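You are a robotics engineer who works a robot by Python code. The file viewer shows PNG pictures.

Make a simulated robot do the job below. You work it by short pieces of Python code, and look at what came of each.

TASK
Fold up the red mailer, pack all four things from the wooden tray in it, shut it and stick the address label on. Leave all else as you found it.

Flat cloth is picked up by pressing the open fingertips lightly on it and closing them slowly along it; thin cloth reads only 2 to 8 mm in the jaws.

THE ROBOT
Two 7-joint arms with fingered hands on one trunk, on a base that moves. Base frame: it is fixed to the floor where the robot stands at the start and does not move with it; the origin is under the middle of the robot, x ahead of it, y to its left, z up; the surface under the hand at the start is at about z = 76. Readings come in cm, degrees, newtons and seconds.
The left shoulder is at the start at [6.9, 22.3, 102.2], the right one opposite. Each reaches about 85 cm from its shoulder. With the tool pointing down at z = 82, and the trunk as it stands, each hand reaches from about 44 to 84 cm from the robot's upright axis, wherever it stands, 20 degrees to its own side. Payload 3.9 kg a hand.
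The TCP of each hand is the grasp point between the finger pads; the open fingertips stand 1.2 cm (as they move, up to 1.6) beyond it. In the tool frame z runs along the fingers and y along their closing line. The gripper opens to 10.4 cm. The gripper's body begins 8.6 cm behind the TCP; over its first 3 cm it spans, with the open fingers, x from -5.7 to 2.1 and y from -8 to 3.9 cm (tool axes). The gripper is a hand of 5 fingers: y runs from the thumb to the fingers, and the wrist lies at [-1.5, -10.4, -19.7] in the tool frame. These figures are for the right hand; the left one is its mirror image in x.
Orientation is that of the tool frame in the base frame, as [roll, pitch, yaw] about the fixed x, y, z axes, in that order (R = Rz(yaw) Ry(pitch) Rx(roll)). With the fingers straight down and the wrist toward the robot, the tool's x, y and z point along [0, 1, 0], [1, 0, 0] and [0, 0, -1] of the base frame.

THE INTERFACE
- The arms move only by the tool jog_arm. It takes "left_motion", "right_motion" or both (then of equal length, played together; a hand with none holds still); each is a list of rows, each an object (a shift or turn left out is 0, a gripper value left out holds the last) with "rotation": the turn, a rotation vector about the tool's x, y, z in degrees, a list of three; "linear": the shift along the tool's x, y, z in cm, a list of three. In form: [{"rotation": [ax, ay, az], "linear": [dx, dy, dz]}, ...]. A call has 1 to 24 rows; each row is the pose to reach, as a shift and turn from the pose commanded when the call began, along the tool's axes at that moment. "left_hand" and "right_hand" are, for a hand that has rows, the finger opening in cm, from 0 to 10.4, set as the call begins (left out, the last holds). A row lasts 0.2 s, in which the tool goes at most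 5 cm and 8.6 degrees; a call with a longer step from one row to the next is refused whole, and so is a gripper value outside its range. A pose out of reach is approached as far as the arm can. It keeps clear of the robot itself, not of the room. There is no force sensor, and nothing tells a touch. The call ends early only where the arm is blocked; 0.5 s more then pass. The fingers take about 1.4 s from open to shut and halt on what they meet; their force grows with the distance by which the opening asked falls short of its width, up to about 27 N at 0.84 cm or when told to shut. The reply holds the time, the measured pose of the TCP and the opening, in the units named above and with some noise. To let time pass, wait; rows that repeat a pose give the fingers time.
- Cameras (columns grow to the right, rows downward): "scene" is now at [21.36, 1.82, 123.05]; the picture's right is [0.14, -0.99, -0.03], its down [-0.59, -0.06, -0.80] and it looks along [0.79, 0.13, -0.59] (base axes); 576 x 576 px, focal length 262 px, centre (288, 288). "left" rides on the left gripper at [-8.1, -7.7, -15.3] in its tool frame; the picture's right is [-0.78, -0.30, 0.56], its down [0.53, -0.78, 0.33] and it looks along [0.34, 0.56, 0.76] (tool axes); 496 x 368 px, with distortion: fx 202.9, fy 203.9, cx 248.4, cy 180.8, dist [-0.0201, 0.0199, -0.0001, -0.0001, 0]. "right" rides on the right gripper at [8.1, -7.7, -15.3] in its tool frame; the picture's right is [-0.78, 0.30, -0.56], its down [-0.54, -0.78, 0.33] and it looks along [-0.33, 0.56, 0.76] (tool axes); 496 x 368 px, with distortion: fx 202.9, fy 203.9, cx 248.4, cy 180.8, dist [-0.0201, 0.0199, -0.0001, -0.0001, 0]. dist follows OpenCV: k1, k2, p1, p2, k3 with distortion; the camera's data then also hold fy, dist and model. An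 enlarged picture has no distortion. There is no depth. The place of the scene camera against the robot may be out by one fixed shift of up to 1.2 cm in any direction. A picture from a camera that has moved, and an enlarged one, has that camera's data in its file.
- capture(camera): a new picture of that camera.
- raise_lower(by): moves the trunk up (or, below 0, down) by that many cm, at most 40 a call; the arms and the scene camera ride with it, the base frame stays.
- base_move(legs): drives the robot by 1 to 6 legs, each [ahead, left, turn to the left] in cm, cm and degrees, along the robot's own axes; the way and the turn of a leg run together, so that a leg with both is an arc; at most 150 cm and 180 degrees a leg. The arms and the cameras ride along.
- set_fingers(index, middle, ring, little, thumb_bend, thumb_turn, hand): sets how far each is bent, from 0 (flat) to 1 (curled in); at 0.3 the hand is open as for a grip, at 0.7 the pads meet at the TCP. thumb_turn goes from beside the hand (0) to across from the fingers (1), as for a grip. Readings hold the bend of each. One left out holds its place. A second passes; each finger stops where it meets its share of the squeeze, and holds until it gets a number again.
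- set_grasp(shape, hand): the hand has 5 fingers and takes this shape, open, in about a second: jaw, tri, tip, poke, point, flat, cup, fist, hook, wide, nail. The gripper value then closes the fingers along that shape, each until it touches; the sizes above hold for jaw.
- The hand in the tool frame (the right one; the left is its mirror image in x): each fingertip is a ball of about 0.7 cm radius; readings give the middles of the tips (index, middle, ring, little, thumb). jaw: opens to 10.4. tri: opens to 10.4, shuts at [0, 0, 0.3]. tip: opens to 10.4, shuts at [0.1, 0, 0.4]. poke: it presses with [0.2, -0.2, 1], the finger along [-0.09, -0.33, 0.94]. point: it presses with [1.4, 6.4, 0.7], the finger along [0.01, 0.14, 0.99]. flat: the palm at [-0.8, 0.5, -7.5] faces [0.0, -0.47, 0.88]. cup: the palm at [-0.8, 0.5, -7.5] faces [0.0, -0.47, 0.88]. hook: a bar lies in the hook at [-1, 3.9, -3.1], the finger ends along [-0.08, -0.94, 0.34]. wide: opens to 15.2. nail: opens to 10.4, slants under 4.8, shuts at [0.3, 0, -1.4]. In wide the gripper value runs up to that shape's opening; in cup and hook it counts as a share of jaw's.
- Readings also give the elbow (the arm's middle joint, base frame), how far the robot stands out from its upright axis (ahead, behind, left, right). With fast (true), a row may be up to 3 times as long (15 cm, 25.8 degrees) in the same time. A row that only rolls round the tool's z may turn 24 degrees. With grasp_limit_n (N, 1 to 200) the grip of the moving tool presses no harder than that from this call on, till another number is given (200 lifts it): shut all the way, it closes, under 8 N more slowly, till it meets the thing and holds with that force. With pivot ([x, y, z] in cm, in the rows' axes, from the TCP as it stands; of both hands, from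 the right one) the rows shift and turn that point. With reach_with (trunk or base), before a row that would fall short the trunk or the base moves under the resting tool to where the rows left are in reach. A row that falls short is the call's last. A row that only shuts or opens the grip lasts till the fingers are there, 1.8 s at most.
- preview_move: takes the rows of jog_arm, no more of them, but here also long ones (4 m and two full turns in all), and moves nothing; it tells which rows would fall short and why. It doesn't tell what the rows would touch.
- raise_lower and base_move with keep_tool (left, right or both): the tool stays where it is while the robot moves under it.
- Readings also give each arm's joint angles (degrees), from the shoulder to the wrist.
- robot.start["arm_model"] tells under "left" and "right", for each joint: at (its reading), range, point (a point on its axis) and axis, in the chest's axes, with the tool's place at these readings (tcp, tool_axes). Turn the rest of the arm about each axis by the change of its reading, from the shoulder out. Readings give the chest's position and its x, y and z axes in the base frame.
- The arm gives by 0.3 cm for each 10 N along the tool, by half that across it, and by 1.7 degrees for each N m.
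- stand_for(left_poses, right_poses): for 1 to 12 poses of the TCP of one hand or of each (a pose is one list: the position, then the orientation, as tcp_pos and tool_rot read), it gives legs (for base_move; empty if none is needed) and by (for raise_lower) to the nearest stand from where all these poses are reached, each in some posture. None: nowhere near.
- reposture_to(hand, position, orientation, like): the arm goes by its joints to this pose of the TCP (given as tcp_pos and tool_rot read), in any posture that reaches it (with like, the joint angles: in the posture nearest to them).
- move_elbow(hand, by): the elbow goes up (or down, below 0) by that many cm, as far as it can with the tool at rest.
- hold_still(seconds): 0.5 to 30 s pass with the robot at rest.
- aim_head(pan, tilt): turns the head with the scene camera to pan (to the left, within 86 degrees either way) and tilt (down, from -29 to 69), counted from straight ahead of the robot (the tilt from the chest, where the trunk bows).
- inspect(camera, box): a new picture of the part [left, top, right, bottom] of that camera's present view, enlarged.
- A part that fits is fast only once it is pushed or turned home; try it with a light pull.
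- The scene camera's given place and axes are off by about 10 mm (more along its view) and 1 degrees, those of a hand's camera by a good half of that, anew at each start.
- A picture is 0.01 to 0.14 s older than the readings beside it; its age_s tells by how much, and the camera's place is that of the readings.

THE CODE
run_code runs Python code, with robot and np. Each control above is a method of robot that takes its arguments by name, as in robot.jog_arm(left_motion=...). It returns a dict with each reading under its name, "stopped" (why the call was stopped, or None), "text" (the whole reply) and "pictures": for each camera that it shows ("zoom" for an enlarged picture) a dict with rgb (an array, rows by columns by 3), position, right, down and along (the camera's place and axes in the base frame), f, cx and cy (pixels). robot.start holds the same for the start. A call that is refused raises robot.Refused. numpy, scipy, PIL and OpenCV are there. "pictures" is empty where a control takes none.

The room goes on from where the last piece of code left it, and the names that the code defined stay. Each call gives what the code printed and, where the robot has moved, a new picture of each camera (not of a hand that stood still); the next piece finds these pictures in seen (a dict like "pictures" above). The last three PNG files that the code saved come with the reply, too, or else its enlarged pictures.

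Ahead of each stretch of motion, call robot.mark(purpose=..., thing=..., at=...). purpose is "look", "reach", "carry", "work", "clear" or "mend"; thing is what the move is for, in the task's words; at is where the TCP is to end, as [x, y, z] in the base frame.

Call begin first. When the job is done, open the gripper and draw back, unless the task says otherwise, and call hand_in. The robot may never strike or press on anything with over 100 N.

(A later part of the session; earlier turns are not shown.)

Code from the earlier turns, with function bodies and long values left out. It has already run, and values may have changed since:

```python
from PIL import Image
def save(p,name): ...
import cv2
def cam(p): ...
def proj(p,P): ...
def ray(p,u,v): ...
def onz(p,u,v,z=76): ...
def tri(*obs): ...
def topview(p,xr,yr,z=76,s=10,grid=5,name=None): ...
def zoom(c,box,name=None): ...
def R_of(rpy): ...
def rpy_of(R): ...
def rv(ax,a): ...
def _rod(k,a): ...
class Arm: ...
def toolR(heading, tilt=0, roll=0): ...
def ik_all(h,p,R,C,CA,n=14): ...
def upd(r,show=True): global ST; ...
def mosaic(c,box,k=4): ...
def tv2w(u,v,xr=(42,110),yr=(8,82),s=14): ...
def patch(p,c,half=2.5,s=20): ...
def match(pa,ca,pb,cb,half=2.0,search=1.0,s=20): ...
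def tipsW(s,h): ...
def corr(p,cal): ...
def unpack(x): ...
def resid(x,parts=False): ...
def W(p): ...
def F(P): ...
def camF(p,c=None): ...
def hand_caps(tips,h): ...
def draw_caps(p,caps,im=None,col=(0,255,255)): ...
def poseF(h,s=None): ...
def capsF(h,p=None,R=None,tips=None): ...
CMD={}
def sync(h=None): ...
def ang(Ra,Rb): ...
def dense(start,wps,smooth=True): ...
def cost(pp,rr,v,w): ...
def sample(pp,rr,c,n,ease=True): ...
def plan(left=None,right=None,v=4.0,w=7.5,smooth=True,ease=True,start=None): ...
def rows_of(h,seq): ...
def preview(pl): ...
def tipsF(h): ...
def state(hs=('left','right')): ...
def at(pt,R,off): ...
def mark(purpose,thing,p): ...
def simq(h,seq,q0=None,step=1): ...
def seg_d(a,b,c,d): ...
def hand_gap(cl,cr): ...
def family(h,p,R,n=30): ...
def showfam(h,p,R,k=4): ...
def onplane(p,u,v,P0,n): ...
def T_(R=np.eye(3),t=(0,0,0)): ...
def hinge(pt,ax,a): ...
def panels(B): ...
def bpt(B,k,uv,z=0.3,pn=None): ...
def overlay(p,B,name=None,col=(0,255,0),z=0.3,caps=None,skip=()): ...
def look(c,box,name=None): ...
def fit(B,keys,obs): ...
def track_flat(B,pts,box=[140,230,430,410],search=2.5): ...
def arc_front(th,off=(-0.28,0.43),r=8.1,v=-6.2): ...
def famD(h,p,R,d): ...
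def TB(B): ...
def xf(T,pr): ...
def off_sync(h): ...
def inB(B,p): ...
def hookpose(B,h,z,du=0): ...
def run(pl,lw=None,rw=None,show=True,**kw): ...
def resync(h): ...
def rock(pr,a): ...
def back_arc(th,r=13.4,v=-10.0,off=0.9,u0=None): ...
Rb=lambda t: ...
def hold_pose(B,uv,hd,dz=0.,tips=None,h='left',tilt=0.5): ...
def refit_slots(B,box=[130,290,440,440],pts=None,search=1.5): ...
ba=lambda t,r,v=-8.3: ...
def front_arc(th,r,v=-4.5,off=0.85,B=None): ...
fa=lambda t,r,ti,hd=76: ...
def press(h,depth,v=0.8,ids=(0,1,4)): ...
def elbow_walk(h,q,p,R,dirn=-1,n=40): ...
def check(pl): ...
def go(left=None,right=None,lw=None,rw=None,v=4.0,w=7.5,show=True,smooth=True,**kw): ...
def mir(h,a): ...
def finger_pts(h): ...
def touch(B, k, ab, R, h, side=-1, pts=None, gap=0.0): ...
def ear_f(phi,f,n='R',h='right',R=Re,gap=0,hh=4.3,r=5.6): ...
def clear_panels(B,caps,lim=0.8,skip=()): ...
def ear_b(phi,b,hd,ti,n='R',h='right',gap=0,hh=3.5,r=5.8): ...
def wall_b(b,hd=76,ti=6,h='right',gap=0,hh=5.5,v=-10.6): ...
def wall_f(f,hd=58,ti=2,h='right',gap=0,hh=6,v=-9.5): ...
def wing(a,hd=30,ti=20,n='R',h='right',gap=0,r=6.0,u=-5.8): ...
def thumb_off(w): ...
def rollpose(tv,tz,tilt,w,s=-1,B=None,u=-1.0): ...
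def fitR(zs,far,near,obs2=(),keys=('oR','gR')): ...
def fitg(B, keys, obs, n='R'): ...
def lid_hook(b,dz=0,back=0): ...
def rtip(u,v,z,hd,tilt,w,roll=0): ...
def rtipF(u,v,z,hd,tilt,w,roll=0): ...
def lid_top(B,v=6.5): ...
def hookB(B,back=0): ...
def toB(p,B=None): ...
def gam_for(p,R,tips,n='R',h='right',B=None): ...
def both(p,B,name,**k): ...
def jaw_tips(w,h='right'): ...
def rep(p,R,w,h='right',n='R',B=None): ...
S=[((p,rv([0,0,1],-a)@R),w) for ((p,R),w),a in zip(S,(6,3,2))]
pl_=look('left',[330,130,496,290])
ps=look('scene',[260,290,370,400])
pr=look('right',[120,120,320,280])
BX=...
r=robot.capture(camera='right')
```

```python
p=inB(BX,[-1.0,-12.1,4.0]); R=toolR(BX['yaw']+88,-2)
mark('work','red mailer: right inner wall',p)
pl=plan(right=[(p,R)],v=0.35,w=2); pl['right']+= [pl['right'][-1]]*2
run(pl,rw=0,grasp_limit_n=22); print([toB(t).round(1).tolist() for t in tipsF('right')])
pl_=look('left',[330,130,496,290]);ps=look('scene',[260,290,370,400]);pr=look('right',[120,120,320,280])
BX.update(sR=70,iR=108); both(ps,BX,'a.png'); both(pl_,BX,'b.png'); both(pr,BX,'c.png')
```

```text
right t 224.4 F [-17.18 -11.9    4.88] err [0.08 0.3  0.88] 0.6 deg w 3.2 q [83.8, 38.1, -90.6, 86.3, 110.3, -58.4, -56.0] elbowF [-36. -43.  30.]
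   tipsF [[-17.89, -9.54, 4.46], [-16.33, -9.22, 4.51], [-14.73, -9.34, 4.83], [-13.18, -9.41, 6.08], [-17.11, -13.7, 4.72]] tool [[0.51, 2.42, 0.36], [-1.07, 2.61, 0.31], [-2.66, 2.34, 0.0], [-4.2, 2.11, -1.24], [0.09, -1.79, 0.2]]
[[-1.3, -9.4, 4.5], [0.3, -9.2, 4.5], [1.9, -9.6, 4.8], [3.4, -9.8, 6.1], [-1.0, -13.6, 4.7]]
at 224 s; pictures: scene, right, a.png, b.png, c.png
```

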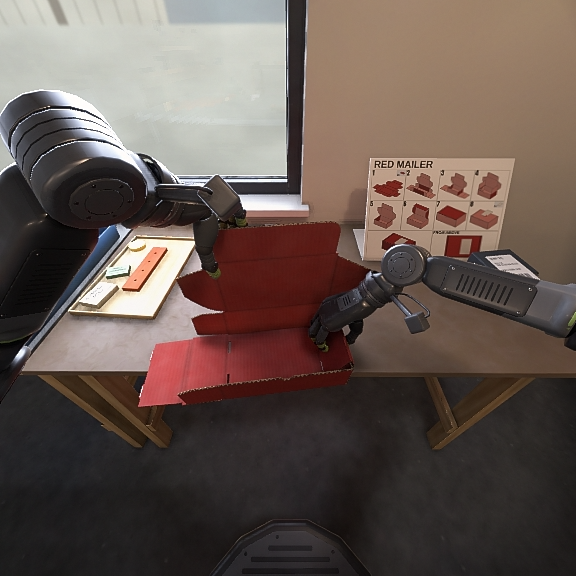

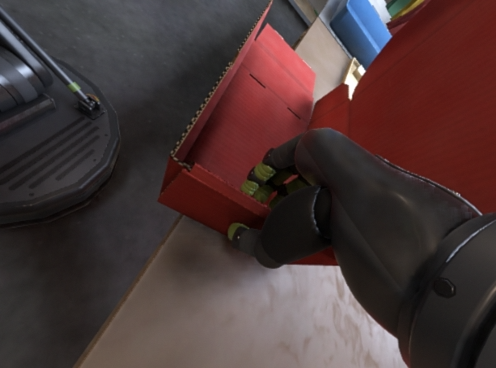

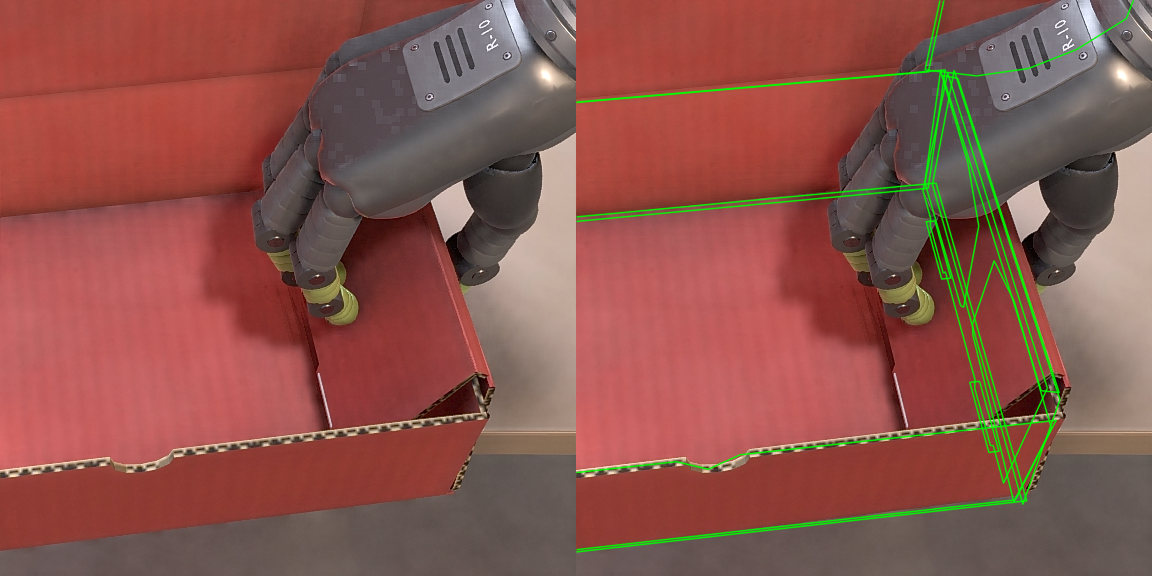

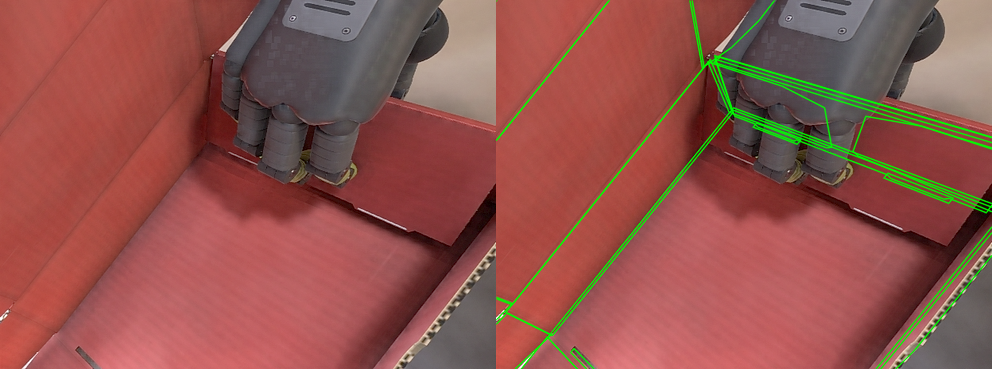

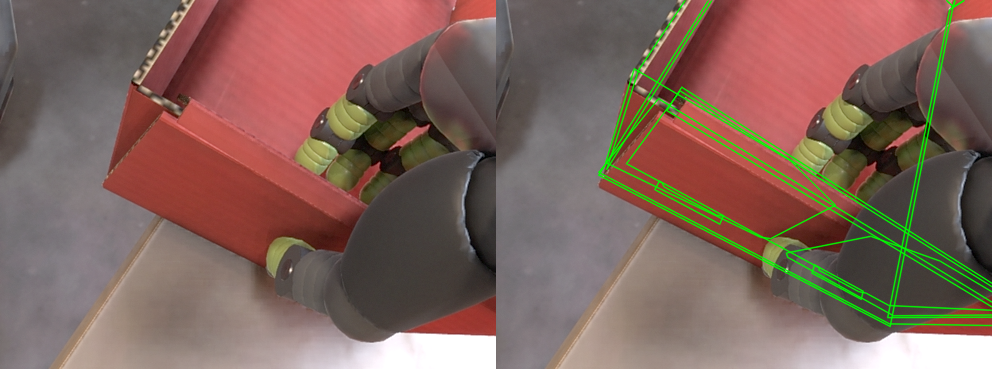

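```python
BX=fit(dict(BX,sR=40,iR=110),['u','v','yaw','f','oR','sR','iR'],[(ps,'f',(-16.05,1.1,0.15),(110,461)),(ps,'f',(-16.05,-1.1,0.15),(173,454)),(ps,'f',(-16.05,-12.25,0.15),(485,415)),
 (ps,'oR',(-8,-12.65,0),(451,494)),(ps,'oR',(-8,-20.65,0),(495,388)),(ps,'iR',(-7.65,-21.4,0),(479,374)),(ps,'iR',(-5.5,-29.5,0),(331,426)),(ps,'iR',(-2.9,-29.5,0),(320,373)),
 (pl_,'iR',(7.3,-29.15,0),(208,141)),(pl_,'iR',(-7.3,-29.15,0),(451,247)),(pl_,'slotLf',(5.78,11.9),(78,348)),
 (pr,'oR',(-8,-12.65,0),(103,186)),(pr,'oR',(-8,-20.65,0),(164,114)),(pr,'f',(-16.05,-12.25,0.15),(135,83)),(pr,'iR',(-7.65,-21.4,0),(188,98))])
print('apex',toB(bpt(BX,'iR',(-4.4,-21.4),0)).round(2),toB(bpt(BX,'sR',(-4.4,-21.4),0)).round(2))
B2=dict(BX,u=BX['u']+2.0)
pr_=(poseF('right')[0]+[2.0,0,0.0],poseF('right')[1])
def ltop(B,du=0,z=9.55,v=-12.3,hd=-15,ti=27,w=3.6,u=-4.4,s=1):
    return at(inB(B,[u+du,v,z]),toolR(B['yaw']+hd,ti),jaw_tips(w,'left')[0])
for hd in (0,-15,-30):
    p,R=ltop(B2,hd=hd); t=jaw_tips(3.6,'left'); cl=capsF('left',p,R,t)
    print(hd,[toB(p+R@a,B2).round(1).tolist() for a in t],'gap',round(hand_gap(cl,capsF('right',*pr_)),1),clear_panels(dict(B2,f=90),cl)); showfam('left',p,R,3)
print(F(ST['right_elbow']),[toB(a).round(1) for a,b,r in capsF('right')[:4]])
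```

```text
fit {'u': -17.57, 'v': -0.23, 'yaw': 7.49, 'f': 82.88, 'oR': 89.39, 'sR': 32.86, 'iR': 117.06} res [0.07 0.05 0.06 0.29 0.11 0.07 0.16 0.1  0.2  0.09 0.11 0.08 0.12 0.14
 0.17]
apex [ -4.4  -12.21   8.86] [ -4.4  -12.46   8.86]
0 [[-4.4, -12.3, 9.6], [-4.4, -10.6, 9.5], [-4.5, -8.9, 9.9], [-5.3, -7.5, 11.1], [-9.0, -11.7, 7.4]] gap 0.0 {'f': (0.0, 17), 'efR': (0.2, 17), 'oR': (0.5, 17), 'sR': (-0.1, 6), 'iR': (-0.1, 6)}
   el [-54.   8.   6.] q [ 21. -19. -53. 101. -52. -86.  47.] m 4
   el [-47.  12.   7.] q [ 34. -11. -63. 101. -40. -97.  58.] m 12
   el [-32.  10.  40.] q [ 106.  -16. -123.  101.   43.  -95.  135.] m 7
-15 [[-4.4, -12.3, 9.6], [-3.9, -10.7, 9.5], [-3.6, -9.0, 9.9], [-4.0, -7.4, 11.1], [-8.7, -10.5, 7.4]] gap -0.8 {'f': (-0.3, 17), 'oR': (0.6, 6), 'sR': (-0.1, 6), 'iR': (-0.1, 6)}
   el [-56.  10.   5.] q [ 16. -15. -47. 110. -39. -73.  31.] m 8
   el [-46.  17.   7.] q [ 35.  -2. -63. 110. -26. -87.  52.] m 21
   el [-34.  22.  19.] q [ 66.   6. -90. 110.  -3. -96.  86.] m 19
-30 [[-4.4, -12.3, 9.6], [-3.5, -10.8, 9.5], [-2.8, -9.3, 9.9], [-2.8, -7.6, 11.1], [-8.1, -9.5, 7.4]] gap -1.6 {'f': (-0.8, 17), 'oR': (0.6, 6), 'sR': (-0.1, 6), 'iR': (-0.1, 6)}
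   el [-57.  11.   4.] q [ 14. -14. -38. 115. -19. -66.  10.] m 9
   el [-60.   7.   5.] q [  8. -21. -33. 115. -20. -63.   0.] m 2
   el [-30.  24.  34.] q [  95.   10. -116.  115.   11.  -75.  109.] m 29
[-36.26189533 -43.0281019   29.64598534] [array([ -0.2, -21.6,  24.9]), array([ -0.1, -19.9,  22.4]), array([-10.2, -19.4,  21.6]), array([ -9.6, -19.8,  22.1])]
at 224 s; pictures: none, as the robot has not moved
```

```python
def gaps(cl,cr,n=3): return sorted([(round(seg_d(a,b,c,d)-r-s,1),i,j) for i,(a,b,r) in enumerate(cl) for j,(c,d,s) in enumerate(cr)])[:n]
def ltop(B,du=0,z=9.55,v=-12.3,hd=-15,ti=27,ro=0,w=3.6,u=-4.4):
    return at(inB(B,[u+du,v,z]),toolR(B['yaw']+hd,ti,ro),jaw_tips(w,'left')[0])
for hd,ti,ro,u,w in [(0,27,0,-4.4,3.6),(-10,27,-15,-4.8,3.3),(-10,35,-15,-4.8,3.6),(0,35,-15,-4.8,3.6),(-5,35,-25,-4.8,3.6),(-5,35,-15,-5.5,2.8)]:
    p,R=ltop(B2,hd=hd,ti=ti,ro=ro,u=u,w=w); t=jaw_tips(w,'left'); cl=capsF('left',p,R,t)
    print((hd,ti,ro,u,w),[toB(p+R@a,B2).round(1).tolist() for a in t],'gap',gaps(cl,capsF('right',*pr_)),clear_panels(dict(B2,f=90),cl)); showfam('left',p,R,3)
```

```text
(0, 27, 0, -4.4, 3.6) [[-4.4, -12.3, 9.6], [-4.4, -10.6, 9.5], [-4.5, -8.9, 9.9], [-5.3, -7.5, 11.1], [-9.0, -11.7, 7.4]] gap [(np.float64(0.0), 8, 4), (np.float64(0.1), 9, 4), (np.float64(0.1), 12, 4)] {'f': (0.0, 17), 'efR': (0.2, 17), 'oR': (0.5, 17), 'sR': (-0.1, 6), 'iR': (-0.1, 6)}
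   el [-53.   8.   6.] q [ 21. -19. -54. 101. -52. -86.  48.] m 4
   el [-46.  13.   8.] q [ 36. -10. -65. 101. -38. -99.  60.] m 13
   el [-31.  13.  33.] q [  93.   -9. -113.  101.   29. -104.  123.] m 11
(-10, 27, -15, -4.8, 3.3) [[-4.8, -12.3, 9.6], [-4.5, -10.7, 9.1], [-4.3, -9.0, 9.0], [-4.8, -7.1, 9.8], [-9.0, -11.5, 7.4]] gap [(np.float64(-0.2), 8, 4), (np.float64(-0.1), 9, 4), (np.float64(-0.0), 11, 4)] {'f': (0.1, 17), 'efR': (0.4, 17), 'oR': (0.6, 6), 'sR': (-0.1, 6), 'iR': (-0.1, 6)}
   el [-56.  12.   4.] q [ 15. -12. -47. 112. -37. -72.  47.] m 11
   el [-61.   7.   5.] q [  7. -21. -41. 112. -40. -64.  36.] m 2
   el [-38.  22.  14.] q [ 54.   7. -81. 112. -13. -92.  90.] m 23
(-10, 35, -15, -4.8, 3.6) [[-4.8, -12.3, 9.6], [-4.5, -10.7, 9.1], [-4.4, -9.0, 9.0], [-5.0, -7.1, 9.7], [-9.0, -11.7, 6.7]] gap [(np.float64(0.4), 8, 4), (np.float64(0.4), 9, 4), (np.float64(0.5), 12, 4)] {'f': (0.0, 17), 'efR': (0.2, 17), 'oR': (0.4, 17), 'sR': (-0.1, 6), 'iR': (-0.1, 6)}
   el [-58.  12.   3.] q [ 11. -11. -50. 110. -48. -63.  54.] m 12
   el [-51.  18.   5.] q [ 25.  -1. -62. 110. -41. -76.  68.] m 22
   el [-31.  19.  27.] q [  83.    2. -113.  110.    1.  -99.  127.] m 16
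(0, 35, -15, -4.8, 3.6) [[-4.8, -12.3, 9.6], [-4.8, -10.7, 9.1], [-5.0, -8.9, 9.0], [-5.9, -7.2, 9.7], [-9.0, -12.4, 6.7]] gap [(np.float64(0.8), 9, 4), (np.float64(0.9), 8, 4), (np.float64(1.1), 5, 4)] {'f': (0.1, 17), 'efR': (0.2, 17), 'oR': (0.2, 17), 'sR': (-0.1, 6), 'iR': (-0.1, 6)}
   el [-56.  11.   4.] q [ 15. -13. -55. 104. -58. -74.  66.] m 10
   el [-62.   7.   5.] q [  5. -21. -47. 104. -64. -63.  59.] m 2
   el [-31.  13.  32.] q [  92.   -9. -120.  104.   18. -106.  142.] m 9
(-5, 35, -25, -4.8, 3.6) [[-4.8, -12.3, 9.6], [-4.6, -10.8, 8.8], [-4.7, -9.1, 8.4], [-5.5, -7.2, 8.8], [-9.1, -12.6, 6.8]] gap [(np.float64(0.5), 8, 4), (np.float64(0.6), 9, 4), (np.float64(0.8), 5, 4)] {'f': (0.2, 17), 'efR': (0.3, 17), 'oR': (0.2, 17), 'sR': (-0.1, 6), 'iR': (-0.1, 6)}
   el [-58.  13.   3.] q [ 13.  -9. -52. 109. -51. -65.  70.] m 14
   el [-63.   8.   4.] q [  2. -19. -44. 109. -55. -53.  60.] m 4
   el [-39.  22.  12.] q [ 52.   6. -86. 109. -27. -94. 106.] m 21
(-5, 35, -15, -5.5, 2.8) [[-5.5, -12.3, 9.6], [-5.3, -10.7, 9.1], [-5.4, -8.9, 9.0], [-6.2, -7.2, 9.6], [-9.0, -12.0, 7.1]] gap [(np.float64(1.1), 8, 4), (np.float64(1.2), 9, 4), (np.float64(1.3), 12, 4)] {'f': (0.1, 17), 'efR': (0.3, 17), 'oR': (0.3, 17), 'sR': (-0.1, 6), 'iR': (-0.1, 6)}
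   el [-57.  12.   4.] q [ 14. -11. -54. 108. -53. -70.  61.] m 12
   el [-62.   8.   4.] q [  5. -19. -47. 108. -58. -60.  53.] m 4
   el [-35.  20.  18.] q [  65.    3.  -97.  108.  -14. -103.  108.] m 12
at 224 s; pictures: none, as the robot has not moved
```

```python
B2=dict(BX,u=BX['u']+2.5)
pm,Rm=poseF('right'); pr_=(pm+[2.5,0,-0.1],Rm)
kw=dict(hd=-10,ti=30,ro=-8,u=-5.6,w=2.8)
pre=ltop(B2,du=-1.6,z=11.5,**kw); p1=CMD['left'][0]
L=[(p1+[2.2,0,4.2],CMD['left'][1]),(np.array([-21,3.,32]),toolR(-14,18)),(pre[0]+[-4,3,8],toolR(-6,26,-5)),pre]
pl=plan(left=L,v=4,w=6); n=len(pl['left']); pr2=plan(right=[pr_],v=0.7)['right']; pl['right']=pr2+[pr2[-1]]*(n-len(pr2))
for i in range(0,n,2):
    cl=capsF('left',*pl['left'][i],jaw_tips(7.2 if i<5 else 2.8,'left')); print(i,pl['left'][i][0].round(1),gaps(cl,capsF('right',*pl['right'][i]),1),clear_panels(dict(B2,b=82,l=4,t=2) if i>3 else BX,cl))
for q,e,el in simq('left',pl['left'],step=4): print(q.round(0),round(e,2),el.round(0))
check(pl)
```

```text
0 [-14.7   7.7  30.4] [(np.float64(22.0), 6, 13)] {}
2 [-17.6   5.5  32.5] [(np.float64(21.0), 6, 0)] {}
4 [-22.6   0.7  30.9] [(np.float64(16.9), 6, 0)] {}
6 [-25.1  -4.3  26.3] [(np.float64(12.7), 6, 2)] {}
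8 [-26.5  -8.6  20.6] [(np.float64(7.7), 6, 2)] {}
10 [-25.1 -11.7  14.4] [(np.float64(5.0), 5, 2)] {}
12 [-22.6 -12.8  10.7] [(np.float64(2.3), 12, 4)] {}
[  76.   28.  -40.  114.   48. -100.   39.] 0.0 [-35.  34.  27.]
[  80.   19.  -50.  130.   37. -113.   62.] 0.0 [-32.  30.  28.]
[  83.    8.  -84.  129.   19. -113.   94.] 0.0 [-31.  23.  28.]
[  75.    3.  -98.  113.    1. -104.  105.] 0.0 [-32.  20.  23.]
[  75.    3.  -98.  113.    1. -104.  105.] 0.0 [-32.  20.  23.]
at 224 s; pictures: scene
```

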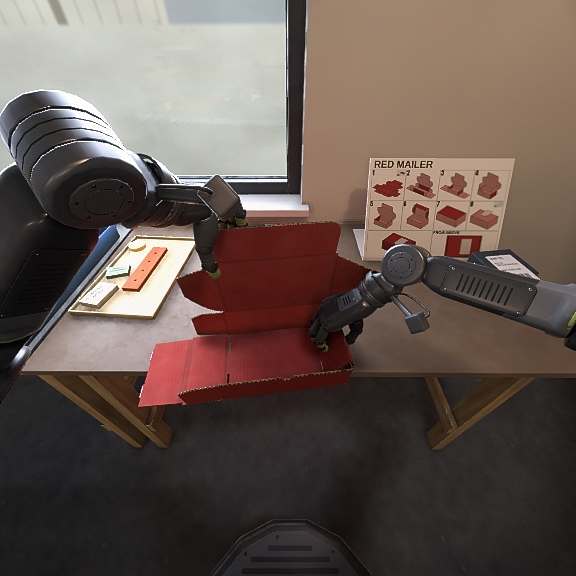

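```python
mark('reach','red mailer: top of the right side wall',pre[0])
a=plan(left=[(p1+[2.0,0,2.6],CMD['left'][1]),(p1+[0.5,-1,4.6],toolR(-17,13))],right=[pr_],v=1.5)
run(a,grasp_limit_n=6,show=False)
go(left=L[1:],lw=2.8,v=4,w=6,grasp_limit_n=200); state(['right'])
BX=dict(B2,b=83,l=4,t=2)
ps=look('scene',[260,280,370,390]);pr=look('right',[120,120,320,280]); pl_=look('left',[180,60,420,280])
both(ps,BX,'a.png'); both(pl_,BX,'b.png'); both(pr,BX,'c.png')
```

```text
left t 229.4 F [-22.64 -12.83  10.52] err [-0.05 -0.05 -0.18] 0.6 deg w 2.66 q [86.6, 0.9, -107.3, 114.1, 11.3, -102.8, 117.9] elbowF [-30.  19.  29.]
   tipsF [[-20.65, -13.38, 11.31], [-20.54, -11.78, 11.08], [-20.59, -10.14, 11.11], [-20.83, -8.34, 12.16], [-24.37, -12.96, 9.14]] tool [[-0.55, 2.11, 0.37], [1.07, 2.13, 0.39], [2.69, 2.14, 0.09], [4.3, 2.49, -1.2], [-0.02, -2.19, 0.35]]
right t 229.4 F [-14.43 -11.87   4.84] err [0.24 0.04 0.06] 0.4 deg w 3.03 q [84.1, 34.7, -89.1, 79.1, 111.8, -61.6, -59.2] elbowF [-35. -41.  29.]
   tipsF [[-15.27, -9.72, 4.42], [-13.6, -9.3, 4.35], [-11.91, -9.24, 4.79], [-10.35, -9.52, 5.97], [-14.28, -13.92, 4.64]] tool [[0.65, 2.22, 0.36], [-1.05, 2.5, 0.41], [-2.73, 2.41, -0.03], [-4.26, 1.97, -1.2], [0.02, -2.05, 0.25]]
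at 229 s; pictures: scene, right, left, a.png, b.png, c.png
```

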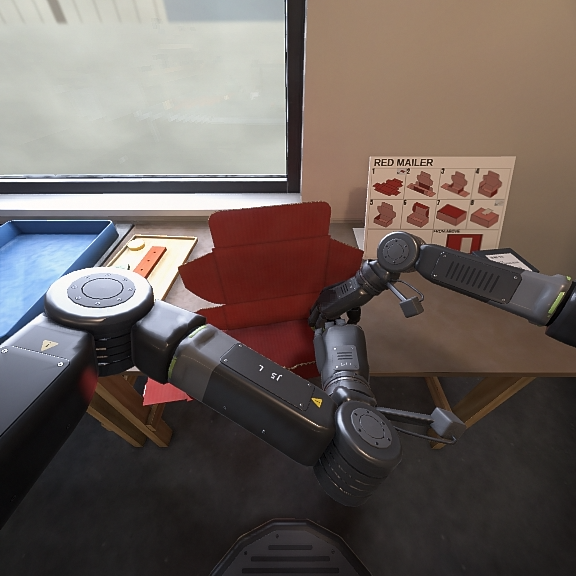

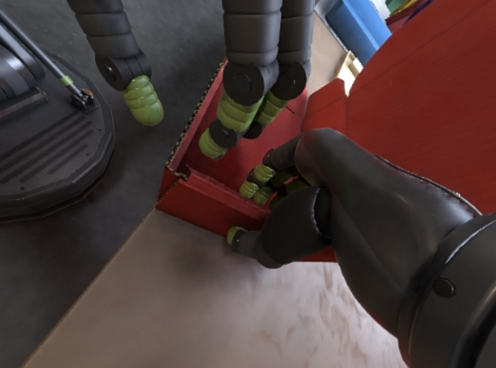

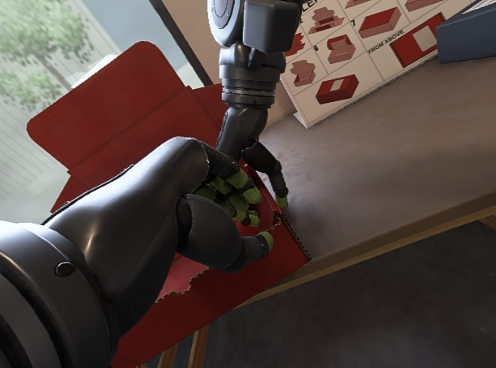

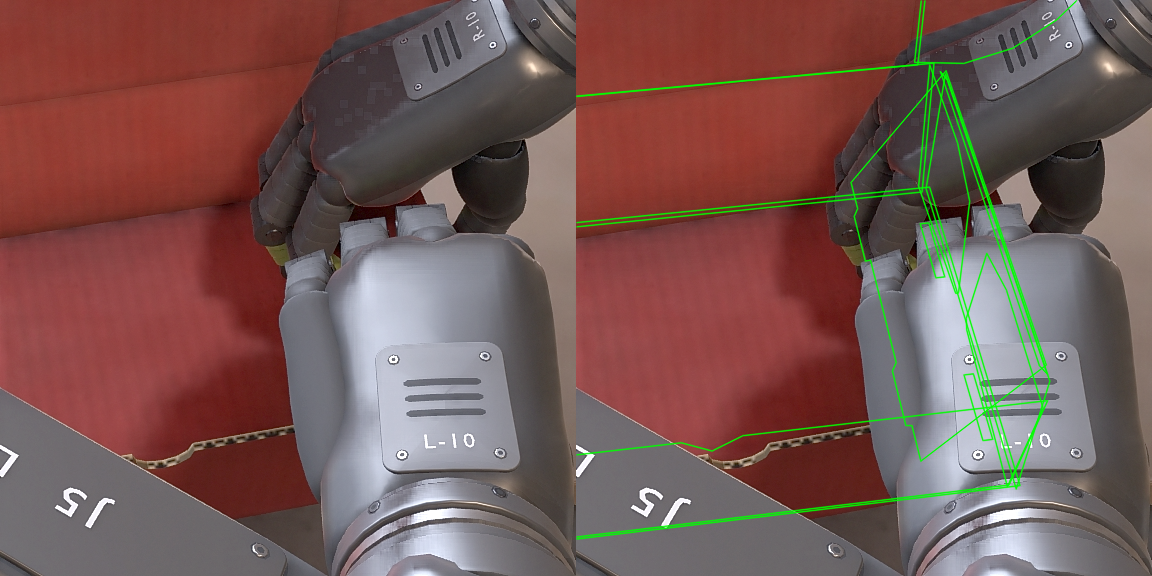

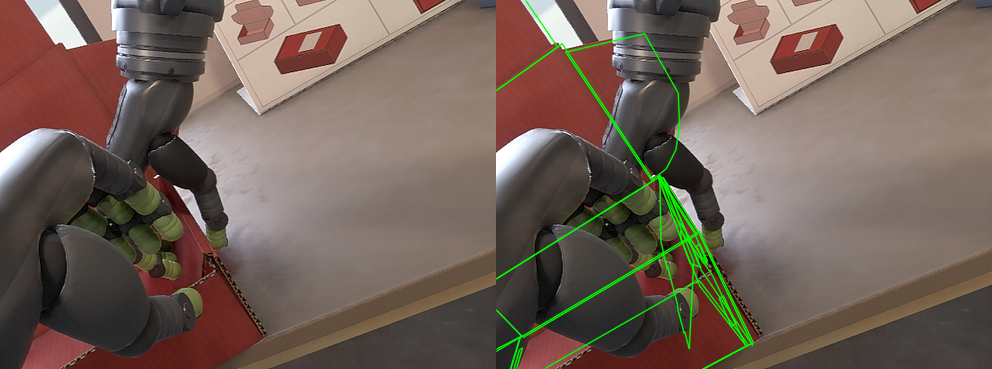

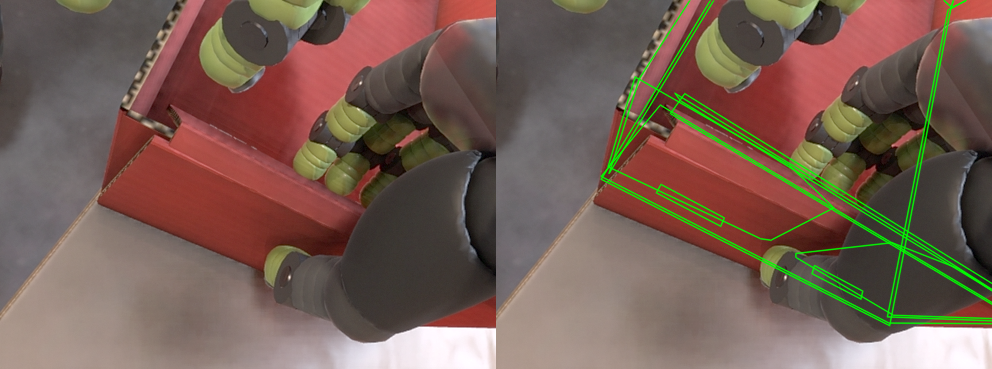

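```python
pl2=look('left',[225,180,325,270]); pr2=look('right',[150,110,250,200])
BX=fit(BX,['u','v','yaw','f','oR','sR','iR'],[(ps,'f',(-16.05,-1.1,0.15),(192,448)),
 (pl_,'oR',(-8,-12.65,0),(267,336)),(pl_,'oR',(-8,-20.65,0),(217,255)),(pl_,'f',(-16.05,-12.25,0.15),(215,269)),(pl_,'iR',(-7.65,-21.4,0),(204,252)),
 (pr,'oR',(-8,-12.65,0),(97,205)),(pr,'oR',(-8,-20.65,0),(156,138)),(pr,'f',(-16.05,-12.25,0.15),(123,109)),(pr,'iR',(-7.65,-21.4,0),(181,122)),(pr,'iR',(-7.3,-29.15,0),(169,105))])
def withtips(p):
    im=np.clip((p['rgb']/255.)**0.7*255*1.1,0,255).astype(np.uint8); o=overlay(dict(p,rgb=im),BX)
    for h in ('left','right'):
        for t in tipsF(h):
            uv,z=proj(p,t)
            if z>1 and np.abs(uv).max()<5000: cv2.circle(o,tuple(int(a) for a in uv),int(0.7*p['f']/z),(0,255,255),1,cv2.LINE_AA)
    return np.hstack([im,o])
Image.fromarray(withtips(pl2)).save('a.png'); Image.fromarray(withtips(pr2)).save('b.png')
print([toB(t).round(2).tolist() for t in tipsF('left')],[toB(t).round(2).tolist() for t in tipsF('right')]); print('apex',toB(bpt(BX,'iR',(-5.6,-21.4),0)).round(2),toB(bpt(BX,'sR',(-5.6,-21.4),0)).round(2))
```

```text
fit {'u': -15.63, 'v': -0.63, 'yaw': 11.3, 'f': 83.06, 'oR': 89.99, 'sR': 16.93, 'iR': 133.86} res [0.09 0.12 0.21 0.14 0.06 0.06 0.07 0.18 0.08 0.06]
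[[-7.42, -11.52, 11.31], [-7.0, -9.97, 11.08], [-6.73, -8.35, 11.11], [-6.61, -6.54, 12.16], [-10.99, -10.38, 9.14]] [[-1.43, -8.98, 4.42], [0.3, -8.9, 4.35], [1.96, -9.17, 4.79], [3.43, -9.75, 5.97], [-1.28, -13.29, 4.64]]
apex [ -5.6  -12.3    8.94] [ -5.6  -12.58   8.91]
at 229 s; pictures: a.png, b.png
```

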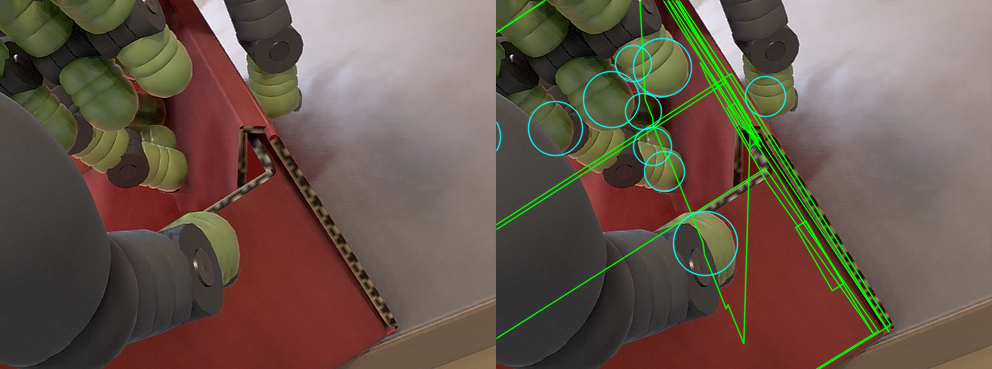

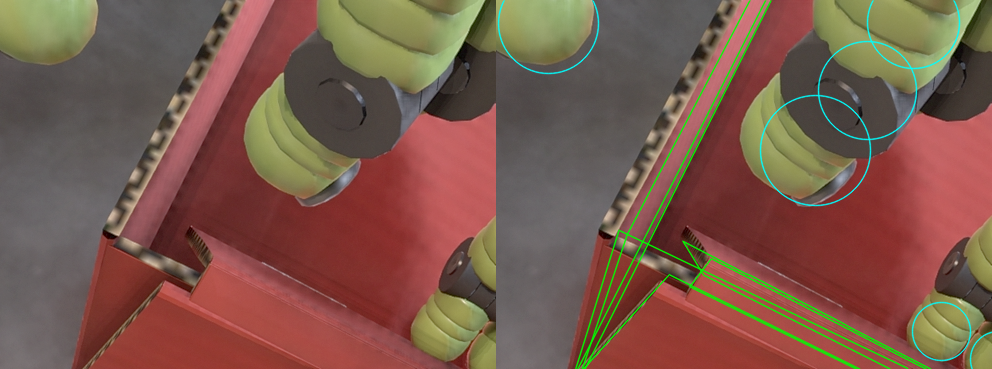

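```python
for n,a,b in [('apex',(241,126),(212,265)),('strip foot',(267,129),(190,296)),('outer top',(276,138),(164,282)),('front top',(272,173),(106,234)),('idx',(160,67),(303,146))]:
    X,e=tri((pl2,*a),(pr2,*b)); print(n,toB(X).round(2),e)
```

```text
apex [ -7.61 -12.28   8.77] [0.09, 0.09]
strip foot [ -7.66 -12.74   8.34] [0.04, 0.04]
outer top [ -8.09 -12.77   8.32] [0.02, 0.02]
front top [ -9.05 -12.33   8.19] [0.09, 0.09]
idx [ -7.6  -11.5   11.41] [0.13, 0.13]
at 229 s; pictures: none, as the robot has not moved
```

```python
BX.update(sR=45,iR=106)
tl=np.array(ST['left_fingertips'])
def ltop2(u,v,z,hd=-11,ti=30,ro=-8): return at(inB(BX,[u,v,z]),toolR(BX['yaw']+hd,ti,ro),tl[0])
a=ltop2(-6.6,-12.25,10.2); b=ltop2(-5.2,-12.33,9.8); c=ltop2(-5.2,-12.33,8.4)
for p,R in (a,b,c):
    cl=capsF('left',p,R,tl); print([toB(p+R@t).round(1).tolist() for t in tl[[0,1,4]]],gaps(cl,capsF('right'),2),clear_panels(dict(BX,f=90),cl))
mark('work','red mailer: top of the right side wall',c[0])
go(left=[a,b,c],v=0.6,w=3)
print([toB(t).round(2).tolist() for t in tipsF('left')],[toB(t).round(2).tolist() for t in tipsF('right')]); state(['right'])
pl2=look('left',[215,165,325,265]); pr2=look('right',[140,110,270,220])
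Image.fromarray(withtips(pl2)).save('a.png'); Image.fromarray(withtips(pr2)).save('b.png')
```

```text
[[-6.6, -12.3, 10.2], [-6.3, -10.7, 10.0], [-10.2, -11.3, 8.0]] [(np.float64(1.9), 12, 4), (np.float64(2.0), 8, 4)] {'sR': (0.6, 6), 'iR': (0.7, 6)}
[[-5.2, -12.3, 9.8], [-4.9, -10.8, 9.6], [-8.8, -11.4, 7.6]] [(np.float64(0.5), 12, 4), (np.float64(0.6), 8, 4)] {'f': (-0.1, 17), 'efR': (0.3, 17), 'oR': (0.5, 17), 'sR': (0.2, 6), 'iR': (0.3, 6)}
[[-5.2, -12.3, 8.4], [-4.9, -10.8, 8.2], [-8.8, -11.4, 6.2]] [(np.float64(0.3), 11, 4), (np.float64(0.5), 8, 4)] {'f': (-0.1, 17), 'efR': (-0.2, 6), 'oR': (-0.5, 6), 'sR': (-0.8, 6), 'iR': (-0.6, 6)}
left t 231.8 F [-20.66 -13.54   8.31] err [-0.34 -0.23  0.71] 0.9 deg w 3.07 q [83.4, -0.8, -108.3, 106.6, 8.6, -100.6, 118.3] elbowF [-31.  18.  27.]
   tipsF [[-18.51, -14.01, 9.2], [-18.72, -12.36, 8.8], [-19.05, -10.7, 8.79], [-19.55, -8.98, 9.67], [-22.4, -13.86, 6.94]] tool [[-0.58, 2.27, 0.4], [1.11, 2.0, 0.42], [2.75, 1.83, 0.05], [4.32, 1.97, -1.18], [-0.12, -2.21, 0.32]]
[[-5.44, -12.55, 9.2], [-5.33, -10.89, 8.8], [-5.33, -9.2, 8.79], [-5.48, -7.42, 9.67], [-9.23, -11.65, 6.94]] [[-1.37, -9.14, 4.49], [0.27, -9.16, 4.45], [1.91, -9.24, 4.86], [3.38, -9.82, 6.05], [-1.22, -13.5, 4.62]]
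right t 231.8 F [-14.46 -11.95   4.88] err [ 0.21 -0.05  0.1 ] 0.1 deg w 2.98 q [83.9, 34.6, -88.9, 78.5, 111.9, -61.5, -59.8] elbowF [-35. -41.  29.]
   tipsF [[-15.18, -9.86, 4.49], [-13.57, -9.56, 4.45], [-11.95, -9.32, 4.86], [-10.4, -9.59, 6.05], [-14.18, -14.11, 4.62]] tool [[0.54, 2.15, 0.33], [-1.09, 2.32, 0.37], [-2.73, 2.41, -0.03], [-4.26, 1.97, -1.2], [-0.1, -2.17, 0.31]]
at 232 s; pictures: scene, left, a.png, b.png
```

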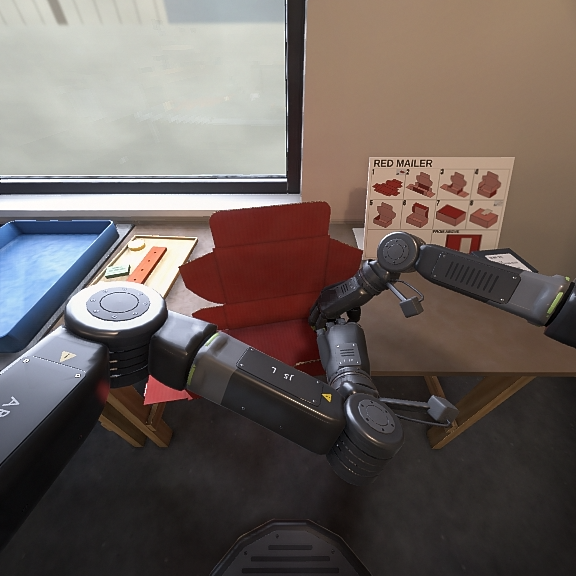

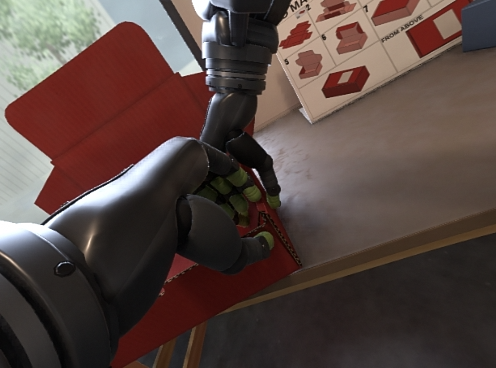

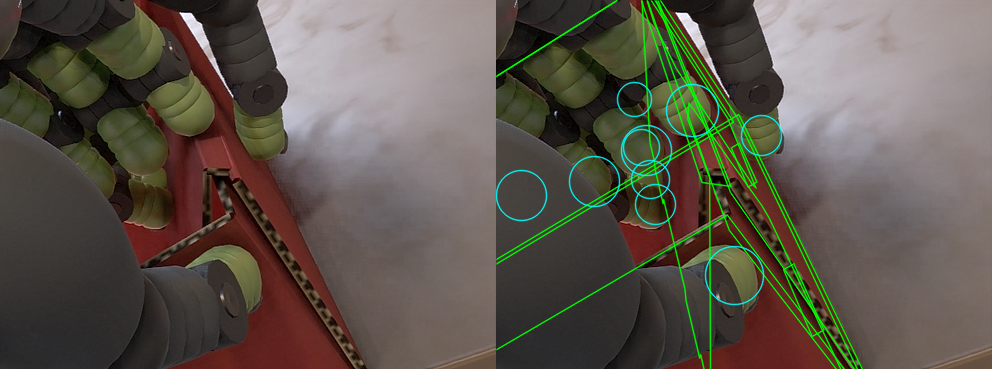

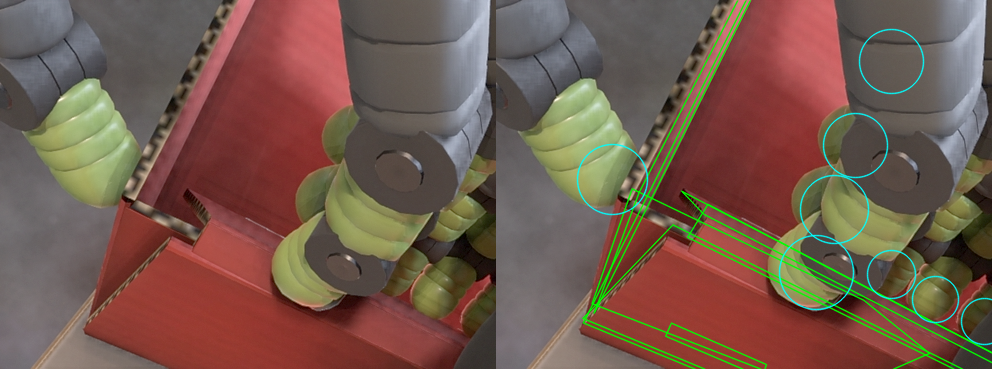

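```python
for n,a,b in [('apex',(205,170),(208,221)),('strip foot',(231,171),(193,243)),('outer top',(241,181),(171,237)),('front top',(233,217),(124,201))]:
    X,e=tri((pl2,*a),(pr2,*b)); print(n,toB(X).round(2),e)
print(toB(onz(pr2,84,333,0)).round(2))
pz=look('right',[160,150,225,200],'a.png'); pz2=look('left',[245,195,295,240],'b.png')
```

```text
apex [ -7.58 -12.29   8.75] [0.14, 0.14]
strip foot [ -7.62 -12.74   8.42] [0.07, 0.07]
outer top [ -8.01 -12.82   8.31] [0.03, 0.03]
front top [ -8.96 -12.41   8.18] [0.14, 0.14]
[ -7.87 -12.86   0.  ]
at 232 s; pictures: a.png, b.png
```

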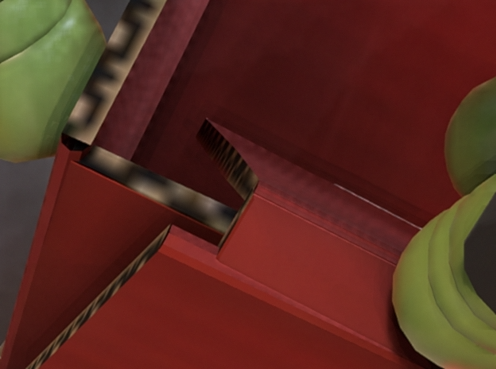

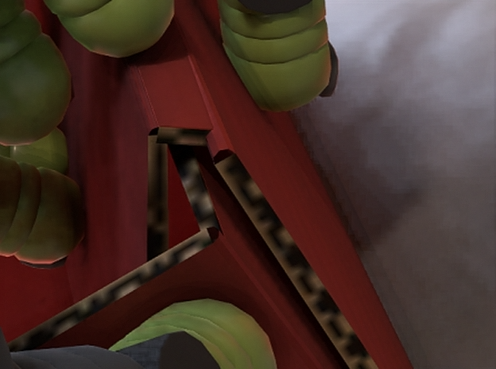

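```python
ps=look('scene',[170,190,370,390]); pl_=look('left',[0,0,280,250]); pr=look('right',[250,0,496,300])
both(ps,BX,'a.png'); both(pl_,BX,'b.png'); both(pr,BX,'c.png')
```

```text
at 232 s; pictures: a.png, b.png, c.png
```

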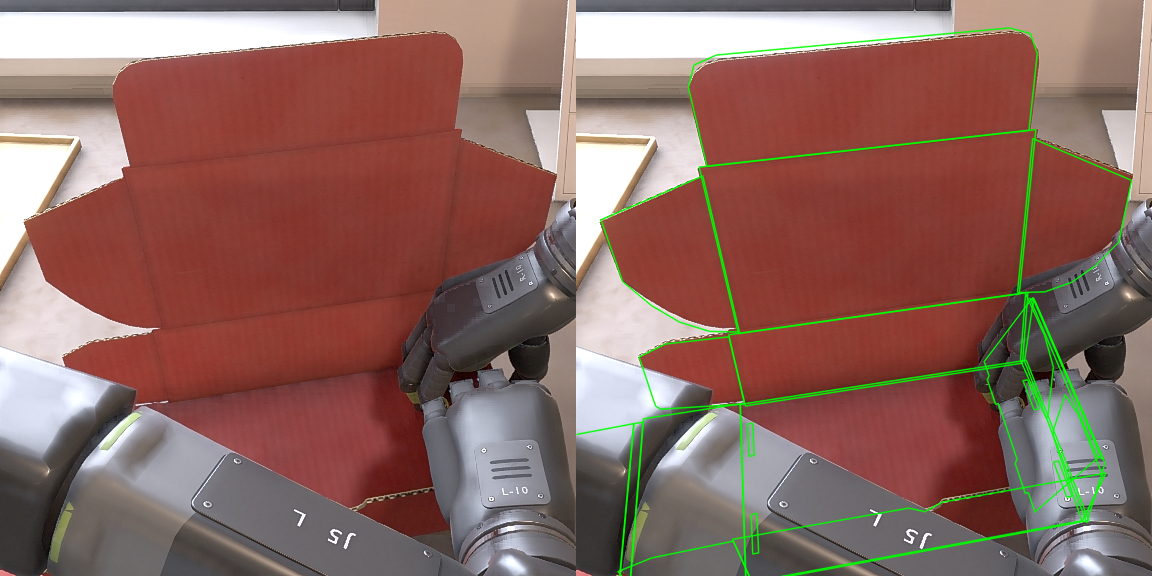

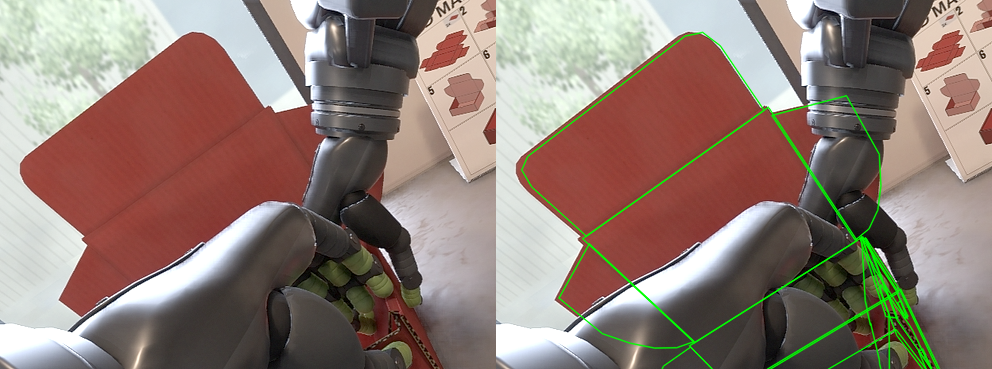

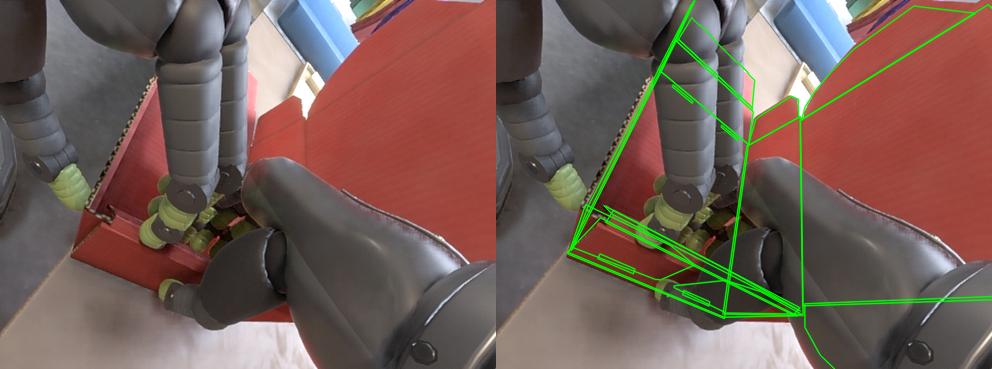

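```python
BX.update(v=-0.72,b=82.5,l=4.5,t=2,wR=21)
def strad(u,v,z,ro=-60,ti=0,hd=0): return (inB(BX,[u,v,z]),toolR(BX['yaw']+hd,ti,ro))
for a in [(0,24,8,-60,5),(0,16,5.5,-60,0),(0,16,5.5,-45,0),(0,16,5.5,-70,0),(0,16,5.5,-60,10)]:
    print(a); showfam('left',*strad(*a),3)
p1,R1=CMD['left']
L=[(p1+[-1.5,0,4],R1),(np.array([-26,-5,17.]),toolR(2,22,-15)),(np.array([-25,14,17.]),toolR(8,10,-40)),strad(0,24.5,9,-60,3)]
pl=plan(left=L,v=4.5,w=7)
for i in range(0,len(pl['left']),2):
    cl=capsF('left',*pl['left'][i],jaw_tips(2.8,'left')); print(i,pl['left'][i][0].round(1),gaps(cl,capsF('right'),1),clear_panels(BX,cl))
for q,e,el in simq('left',pl['left'],step=3): print(q.round(0),round(e,2),el.round(0))
```

```text
(0, 24, 8, -60, 5)
   el [-59.  23.   3.] q [ 10.   3.  31. 114.  58. -81.  17.] m 26
   el [-64.  35.   6.] q [ -0.  27.  15. 114.  70. -56.  30.] m 30
   el [-60.  51.  27.] q [ 19.  78. -43. 114.  27.  -2. 108.] m 30
(0, 16, 5.5, -60, 0)
   el [-59.  22.   2.] q [  9.   2.  18. 112.  53. -73.  20.] m 25
   el [-61.  37.   7.] q [  5.  33.  -4. 112.  63. -45.  40.] m 32
   el [-56.  49.  21.] q [ 29.  64. -51. 112.  43. -13.  88.] m 32
(0, 16, 5.5, -45, 0)
   el [-58.  23.   3.] q [ 12.   5.  11. 118.  38. -79.  25.] m 26
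   el [-53.   9.   6.] q [ 22. -20.  32. 118.  24. -95.   0.] m 3
   el [-53.  49.  24.] q [ 46.  66. -64. 118.  35. -30.  95.] m 26
(0, 16, 5.5, -70, 0)
   el [-60.  22.   2.] q [  7.   4.  19. 108.  65. -67.  18.] m 27
   el [-53.  10.   5.] q [ 21. -20.  43. 108.  49. -92.   2.] m 3
   el [-31.  12.  34.] q [  96.  -16.  141.  108.  -30. -107.  -76.] m 6
(0, 16, 5.5, -60, 10)
   el [-62.  19.   2.] q [  4.  -3.  18. 117.  47. -64.  19.] m 20
   el [-64.  34.   5.] q [ -0.  26.  -2. 117.  48. -41.  46.] m 27
   el [-57.  48.  20.] q [ 24.  63. -50. 117.  -8. -20. 134.] m 27
0 [-21.1 -13.3   9.9] [(np.float64(1.2), 12, 4)] {'f': (-0.1, 17), 'efR': (0.6, 17)}
2 [-24.8  -9.5  15.7] [(np.float64(5.6), 6, 4)] {}
4 [-26.   -1.7  17. ] [(np.float64(9.8), 6, 4)] {}
6 [-25.6   6.5  17. ] [(np.float64(16.0), 6, 4)] {}
8 [-24.9  14.6  17. ] [(np.float64(23.0), 6, 5)] {}
10 [-22.5  20.5  12.8] [(np.float64(26.9), 6, 5)] {}
12 [-20.4  23.3   9. ] [(np.float64(29.0), 6, 8)] {}
[  85.   -0. -106.  109.   11. -102.  117.] 0.0 [-31.  18.  28.]
[  89.   15.  -95.  132.   22. -108.  118.] 0.0 [-31.  26.  31.]
[ 69.  51. -72. 142.  25. -79. 106.] 1.73 [-43.  44.  26.]
[ 55.  84. -68. 136.  28. -30. 112.] 0.0 [-59.  52.  32.]
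[ 37.  81. -61. 114.  16.   1. 124.] 0.01 [-59.  52.  30.]
[ 37.  81. -61. 114.  16.   1. 124.] 0.01 [-59.  52.  30.]
at 232 s; pictures: none, as the robot has not moved
```

```python
L=[(p1+[-1.2,0,4],R1),(np.array([-20,-2,16.]),toolR(0,14,-12)),(np.array([-19.5,14,16.]),toolR(6,2,-28)),strad(0,22,11.5,-42,-3)]
pl=plan(left=L,v=4.5,w=7)
for i in range(0,len(pl['left']),2):
    cl=capsF('left',*pl['left'][i],jaw_tips(2.8,'left')); print(i,pl['left'][i][0].round(1),gaps(cl,capsF('right'),1),clear_panels(BX,cl,2))
for q,e,el in simq('left',pl['left']+[strad(0,16,5.5,-42,0)],step=2): print(q.round(0),round(e,2),el.round(0))
```

```text
0 [-21.1 -13.3   9.8] [(np.float64(1.2), 12, 4)] {'f': (-0.2, 17), 'efR': (0.5, 17), 'oR': (1.3, 17), 'sR': (1.1, 6), 'iR': (1.1, 6)}
2 [-20.8  -9.   14.7] [(np.float64(1.7), 6, 4)] {}
4 [-20.   -1.3  16. ] [(np.float64(6.5), 6, 4)] {}
6 [-19.6   6.6  16. ] [(np.float64(13.8), 6, 4)] {}
8 [-19.5  14.4  16. ] [(np.float64(21.1), 6, 8)] {}
10 [-19.8  19.6  12.7] [(np.float64(25.4), 6, 8)] {}
[  85.   -0. -107.  108.   11. -102.  117.] 0.0 [-31.  18.  28.]
[ 90.  11. -97. 118.  23. -97. 112.] 0.0 [-31.  24.  31.]
[ 91.  29. -92. 125.  33. -86. 105.] 0.0 [-34.  34.  33.]
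[ 90.  49. -89. 129.  40. -70. 100.] 0.0 [-40.  43.  33.]
[ 88.  67. -87. 127.  53. -52.  88.] 0.0 [-48.  49.  33.]
[ 81.  77. -90. 122.  61. -32.  80.] 0.01 [-54.  51.  33.]
[ 67.  67. -88. 118.  27. -29. 108.] 0.0 [-50.  49.  28.]
[ 67.  67. -88. 118.  27. -29. 108.] 0.0 [-50.  49.  28.]
at 232 s; pictures: none, as the robot has not moved
```

```python
L[1]=(np.array([-21,-2,16.5]),L[1][1])
mark('reach','red mailer: left ears',L[-1][0])
go(left=L,lw=10.4,v=4.5,w=7,show=False) if False else None
pl=plan(left=L,v=4.5,w=7); check(pl); run(pl,show=False)
upd(robot.set_grasp(shape='wide',hand='left'),False); state()
print({k:v for k,v in ST.items() if 'bend' in k or 'finger' in k})
```

```text
left t 236.5 F [-19.93  20.72  11.09] err [ 0.01 -0.14 -0.41] 0.2 deg w 14.88 q [77.2, 78.8, -88.6, 120.9, 61.5, -27.0, 79.1] elbowF [-55.  52.  32.]
   tipsF [[-12.01, 22.45, 12.19], [-12.18, 23.71, 10.86], [-12.49, 25.06, 10.02], [-13.7, 27.4, 10.02], [-28.07, 20.28, 12.23]] tool [[-0.65, 8.05, -1.34], [1.18, 8.14, -1.2], [2.77, 8.09, -1.51], [4.65, 7.28, -3.16], [0.12, -8.14, -1.21]]
right t 236.5 F [-14.35 -11.79   4.89] err [0.33 0.12 0.11] 0.4 deg w 2.76 q [84.0, 34.8, -88.9, 79.0, 111.8, -61.5, -59.4] elbowF [-35. -42.  29.]
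   tipsF [[-15.14, -9.8, 4.42], [-13.5, -9.4, 4.5], [-11.78, -9.36, 4.84], [-10.27, -9.44, 6.02], [-14.22, -13.75, 4.66]] tool [[0.62, 2.06, 0.41], [-1.05, 2.32, 0.32], [-2.77, 2.2, -0.02], [-4.26, 1.97, -1.2], [0.03, -1.96, 0.28]]
{'left_bend': [0.16, 0.17, 0.15, 0.07, 0.0, 1.0], 'left_fingertips': [[-0.65, 8.05, -1.34], [1.18, 8.14, -1.2], [2.77, 8.09, -1.51], [4.65, 7.28, -3.16], [0.12, -8.14, -1.21]], 'right_bend': [0.59, 0.58, 0.59, 0.62, 0.6, 1.0], 'right_fingertips': [[0.62, 2.06, 0.41], [-1.05, 2.32, 0.32], [-2.77, 2.2, -0.02], [-4.26, 1.97, -1.2], [0.03, -1.96, 0.28]]}
at 236 s; pictures: scene, left
```

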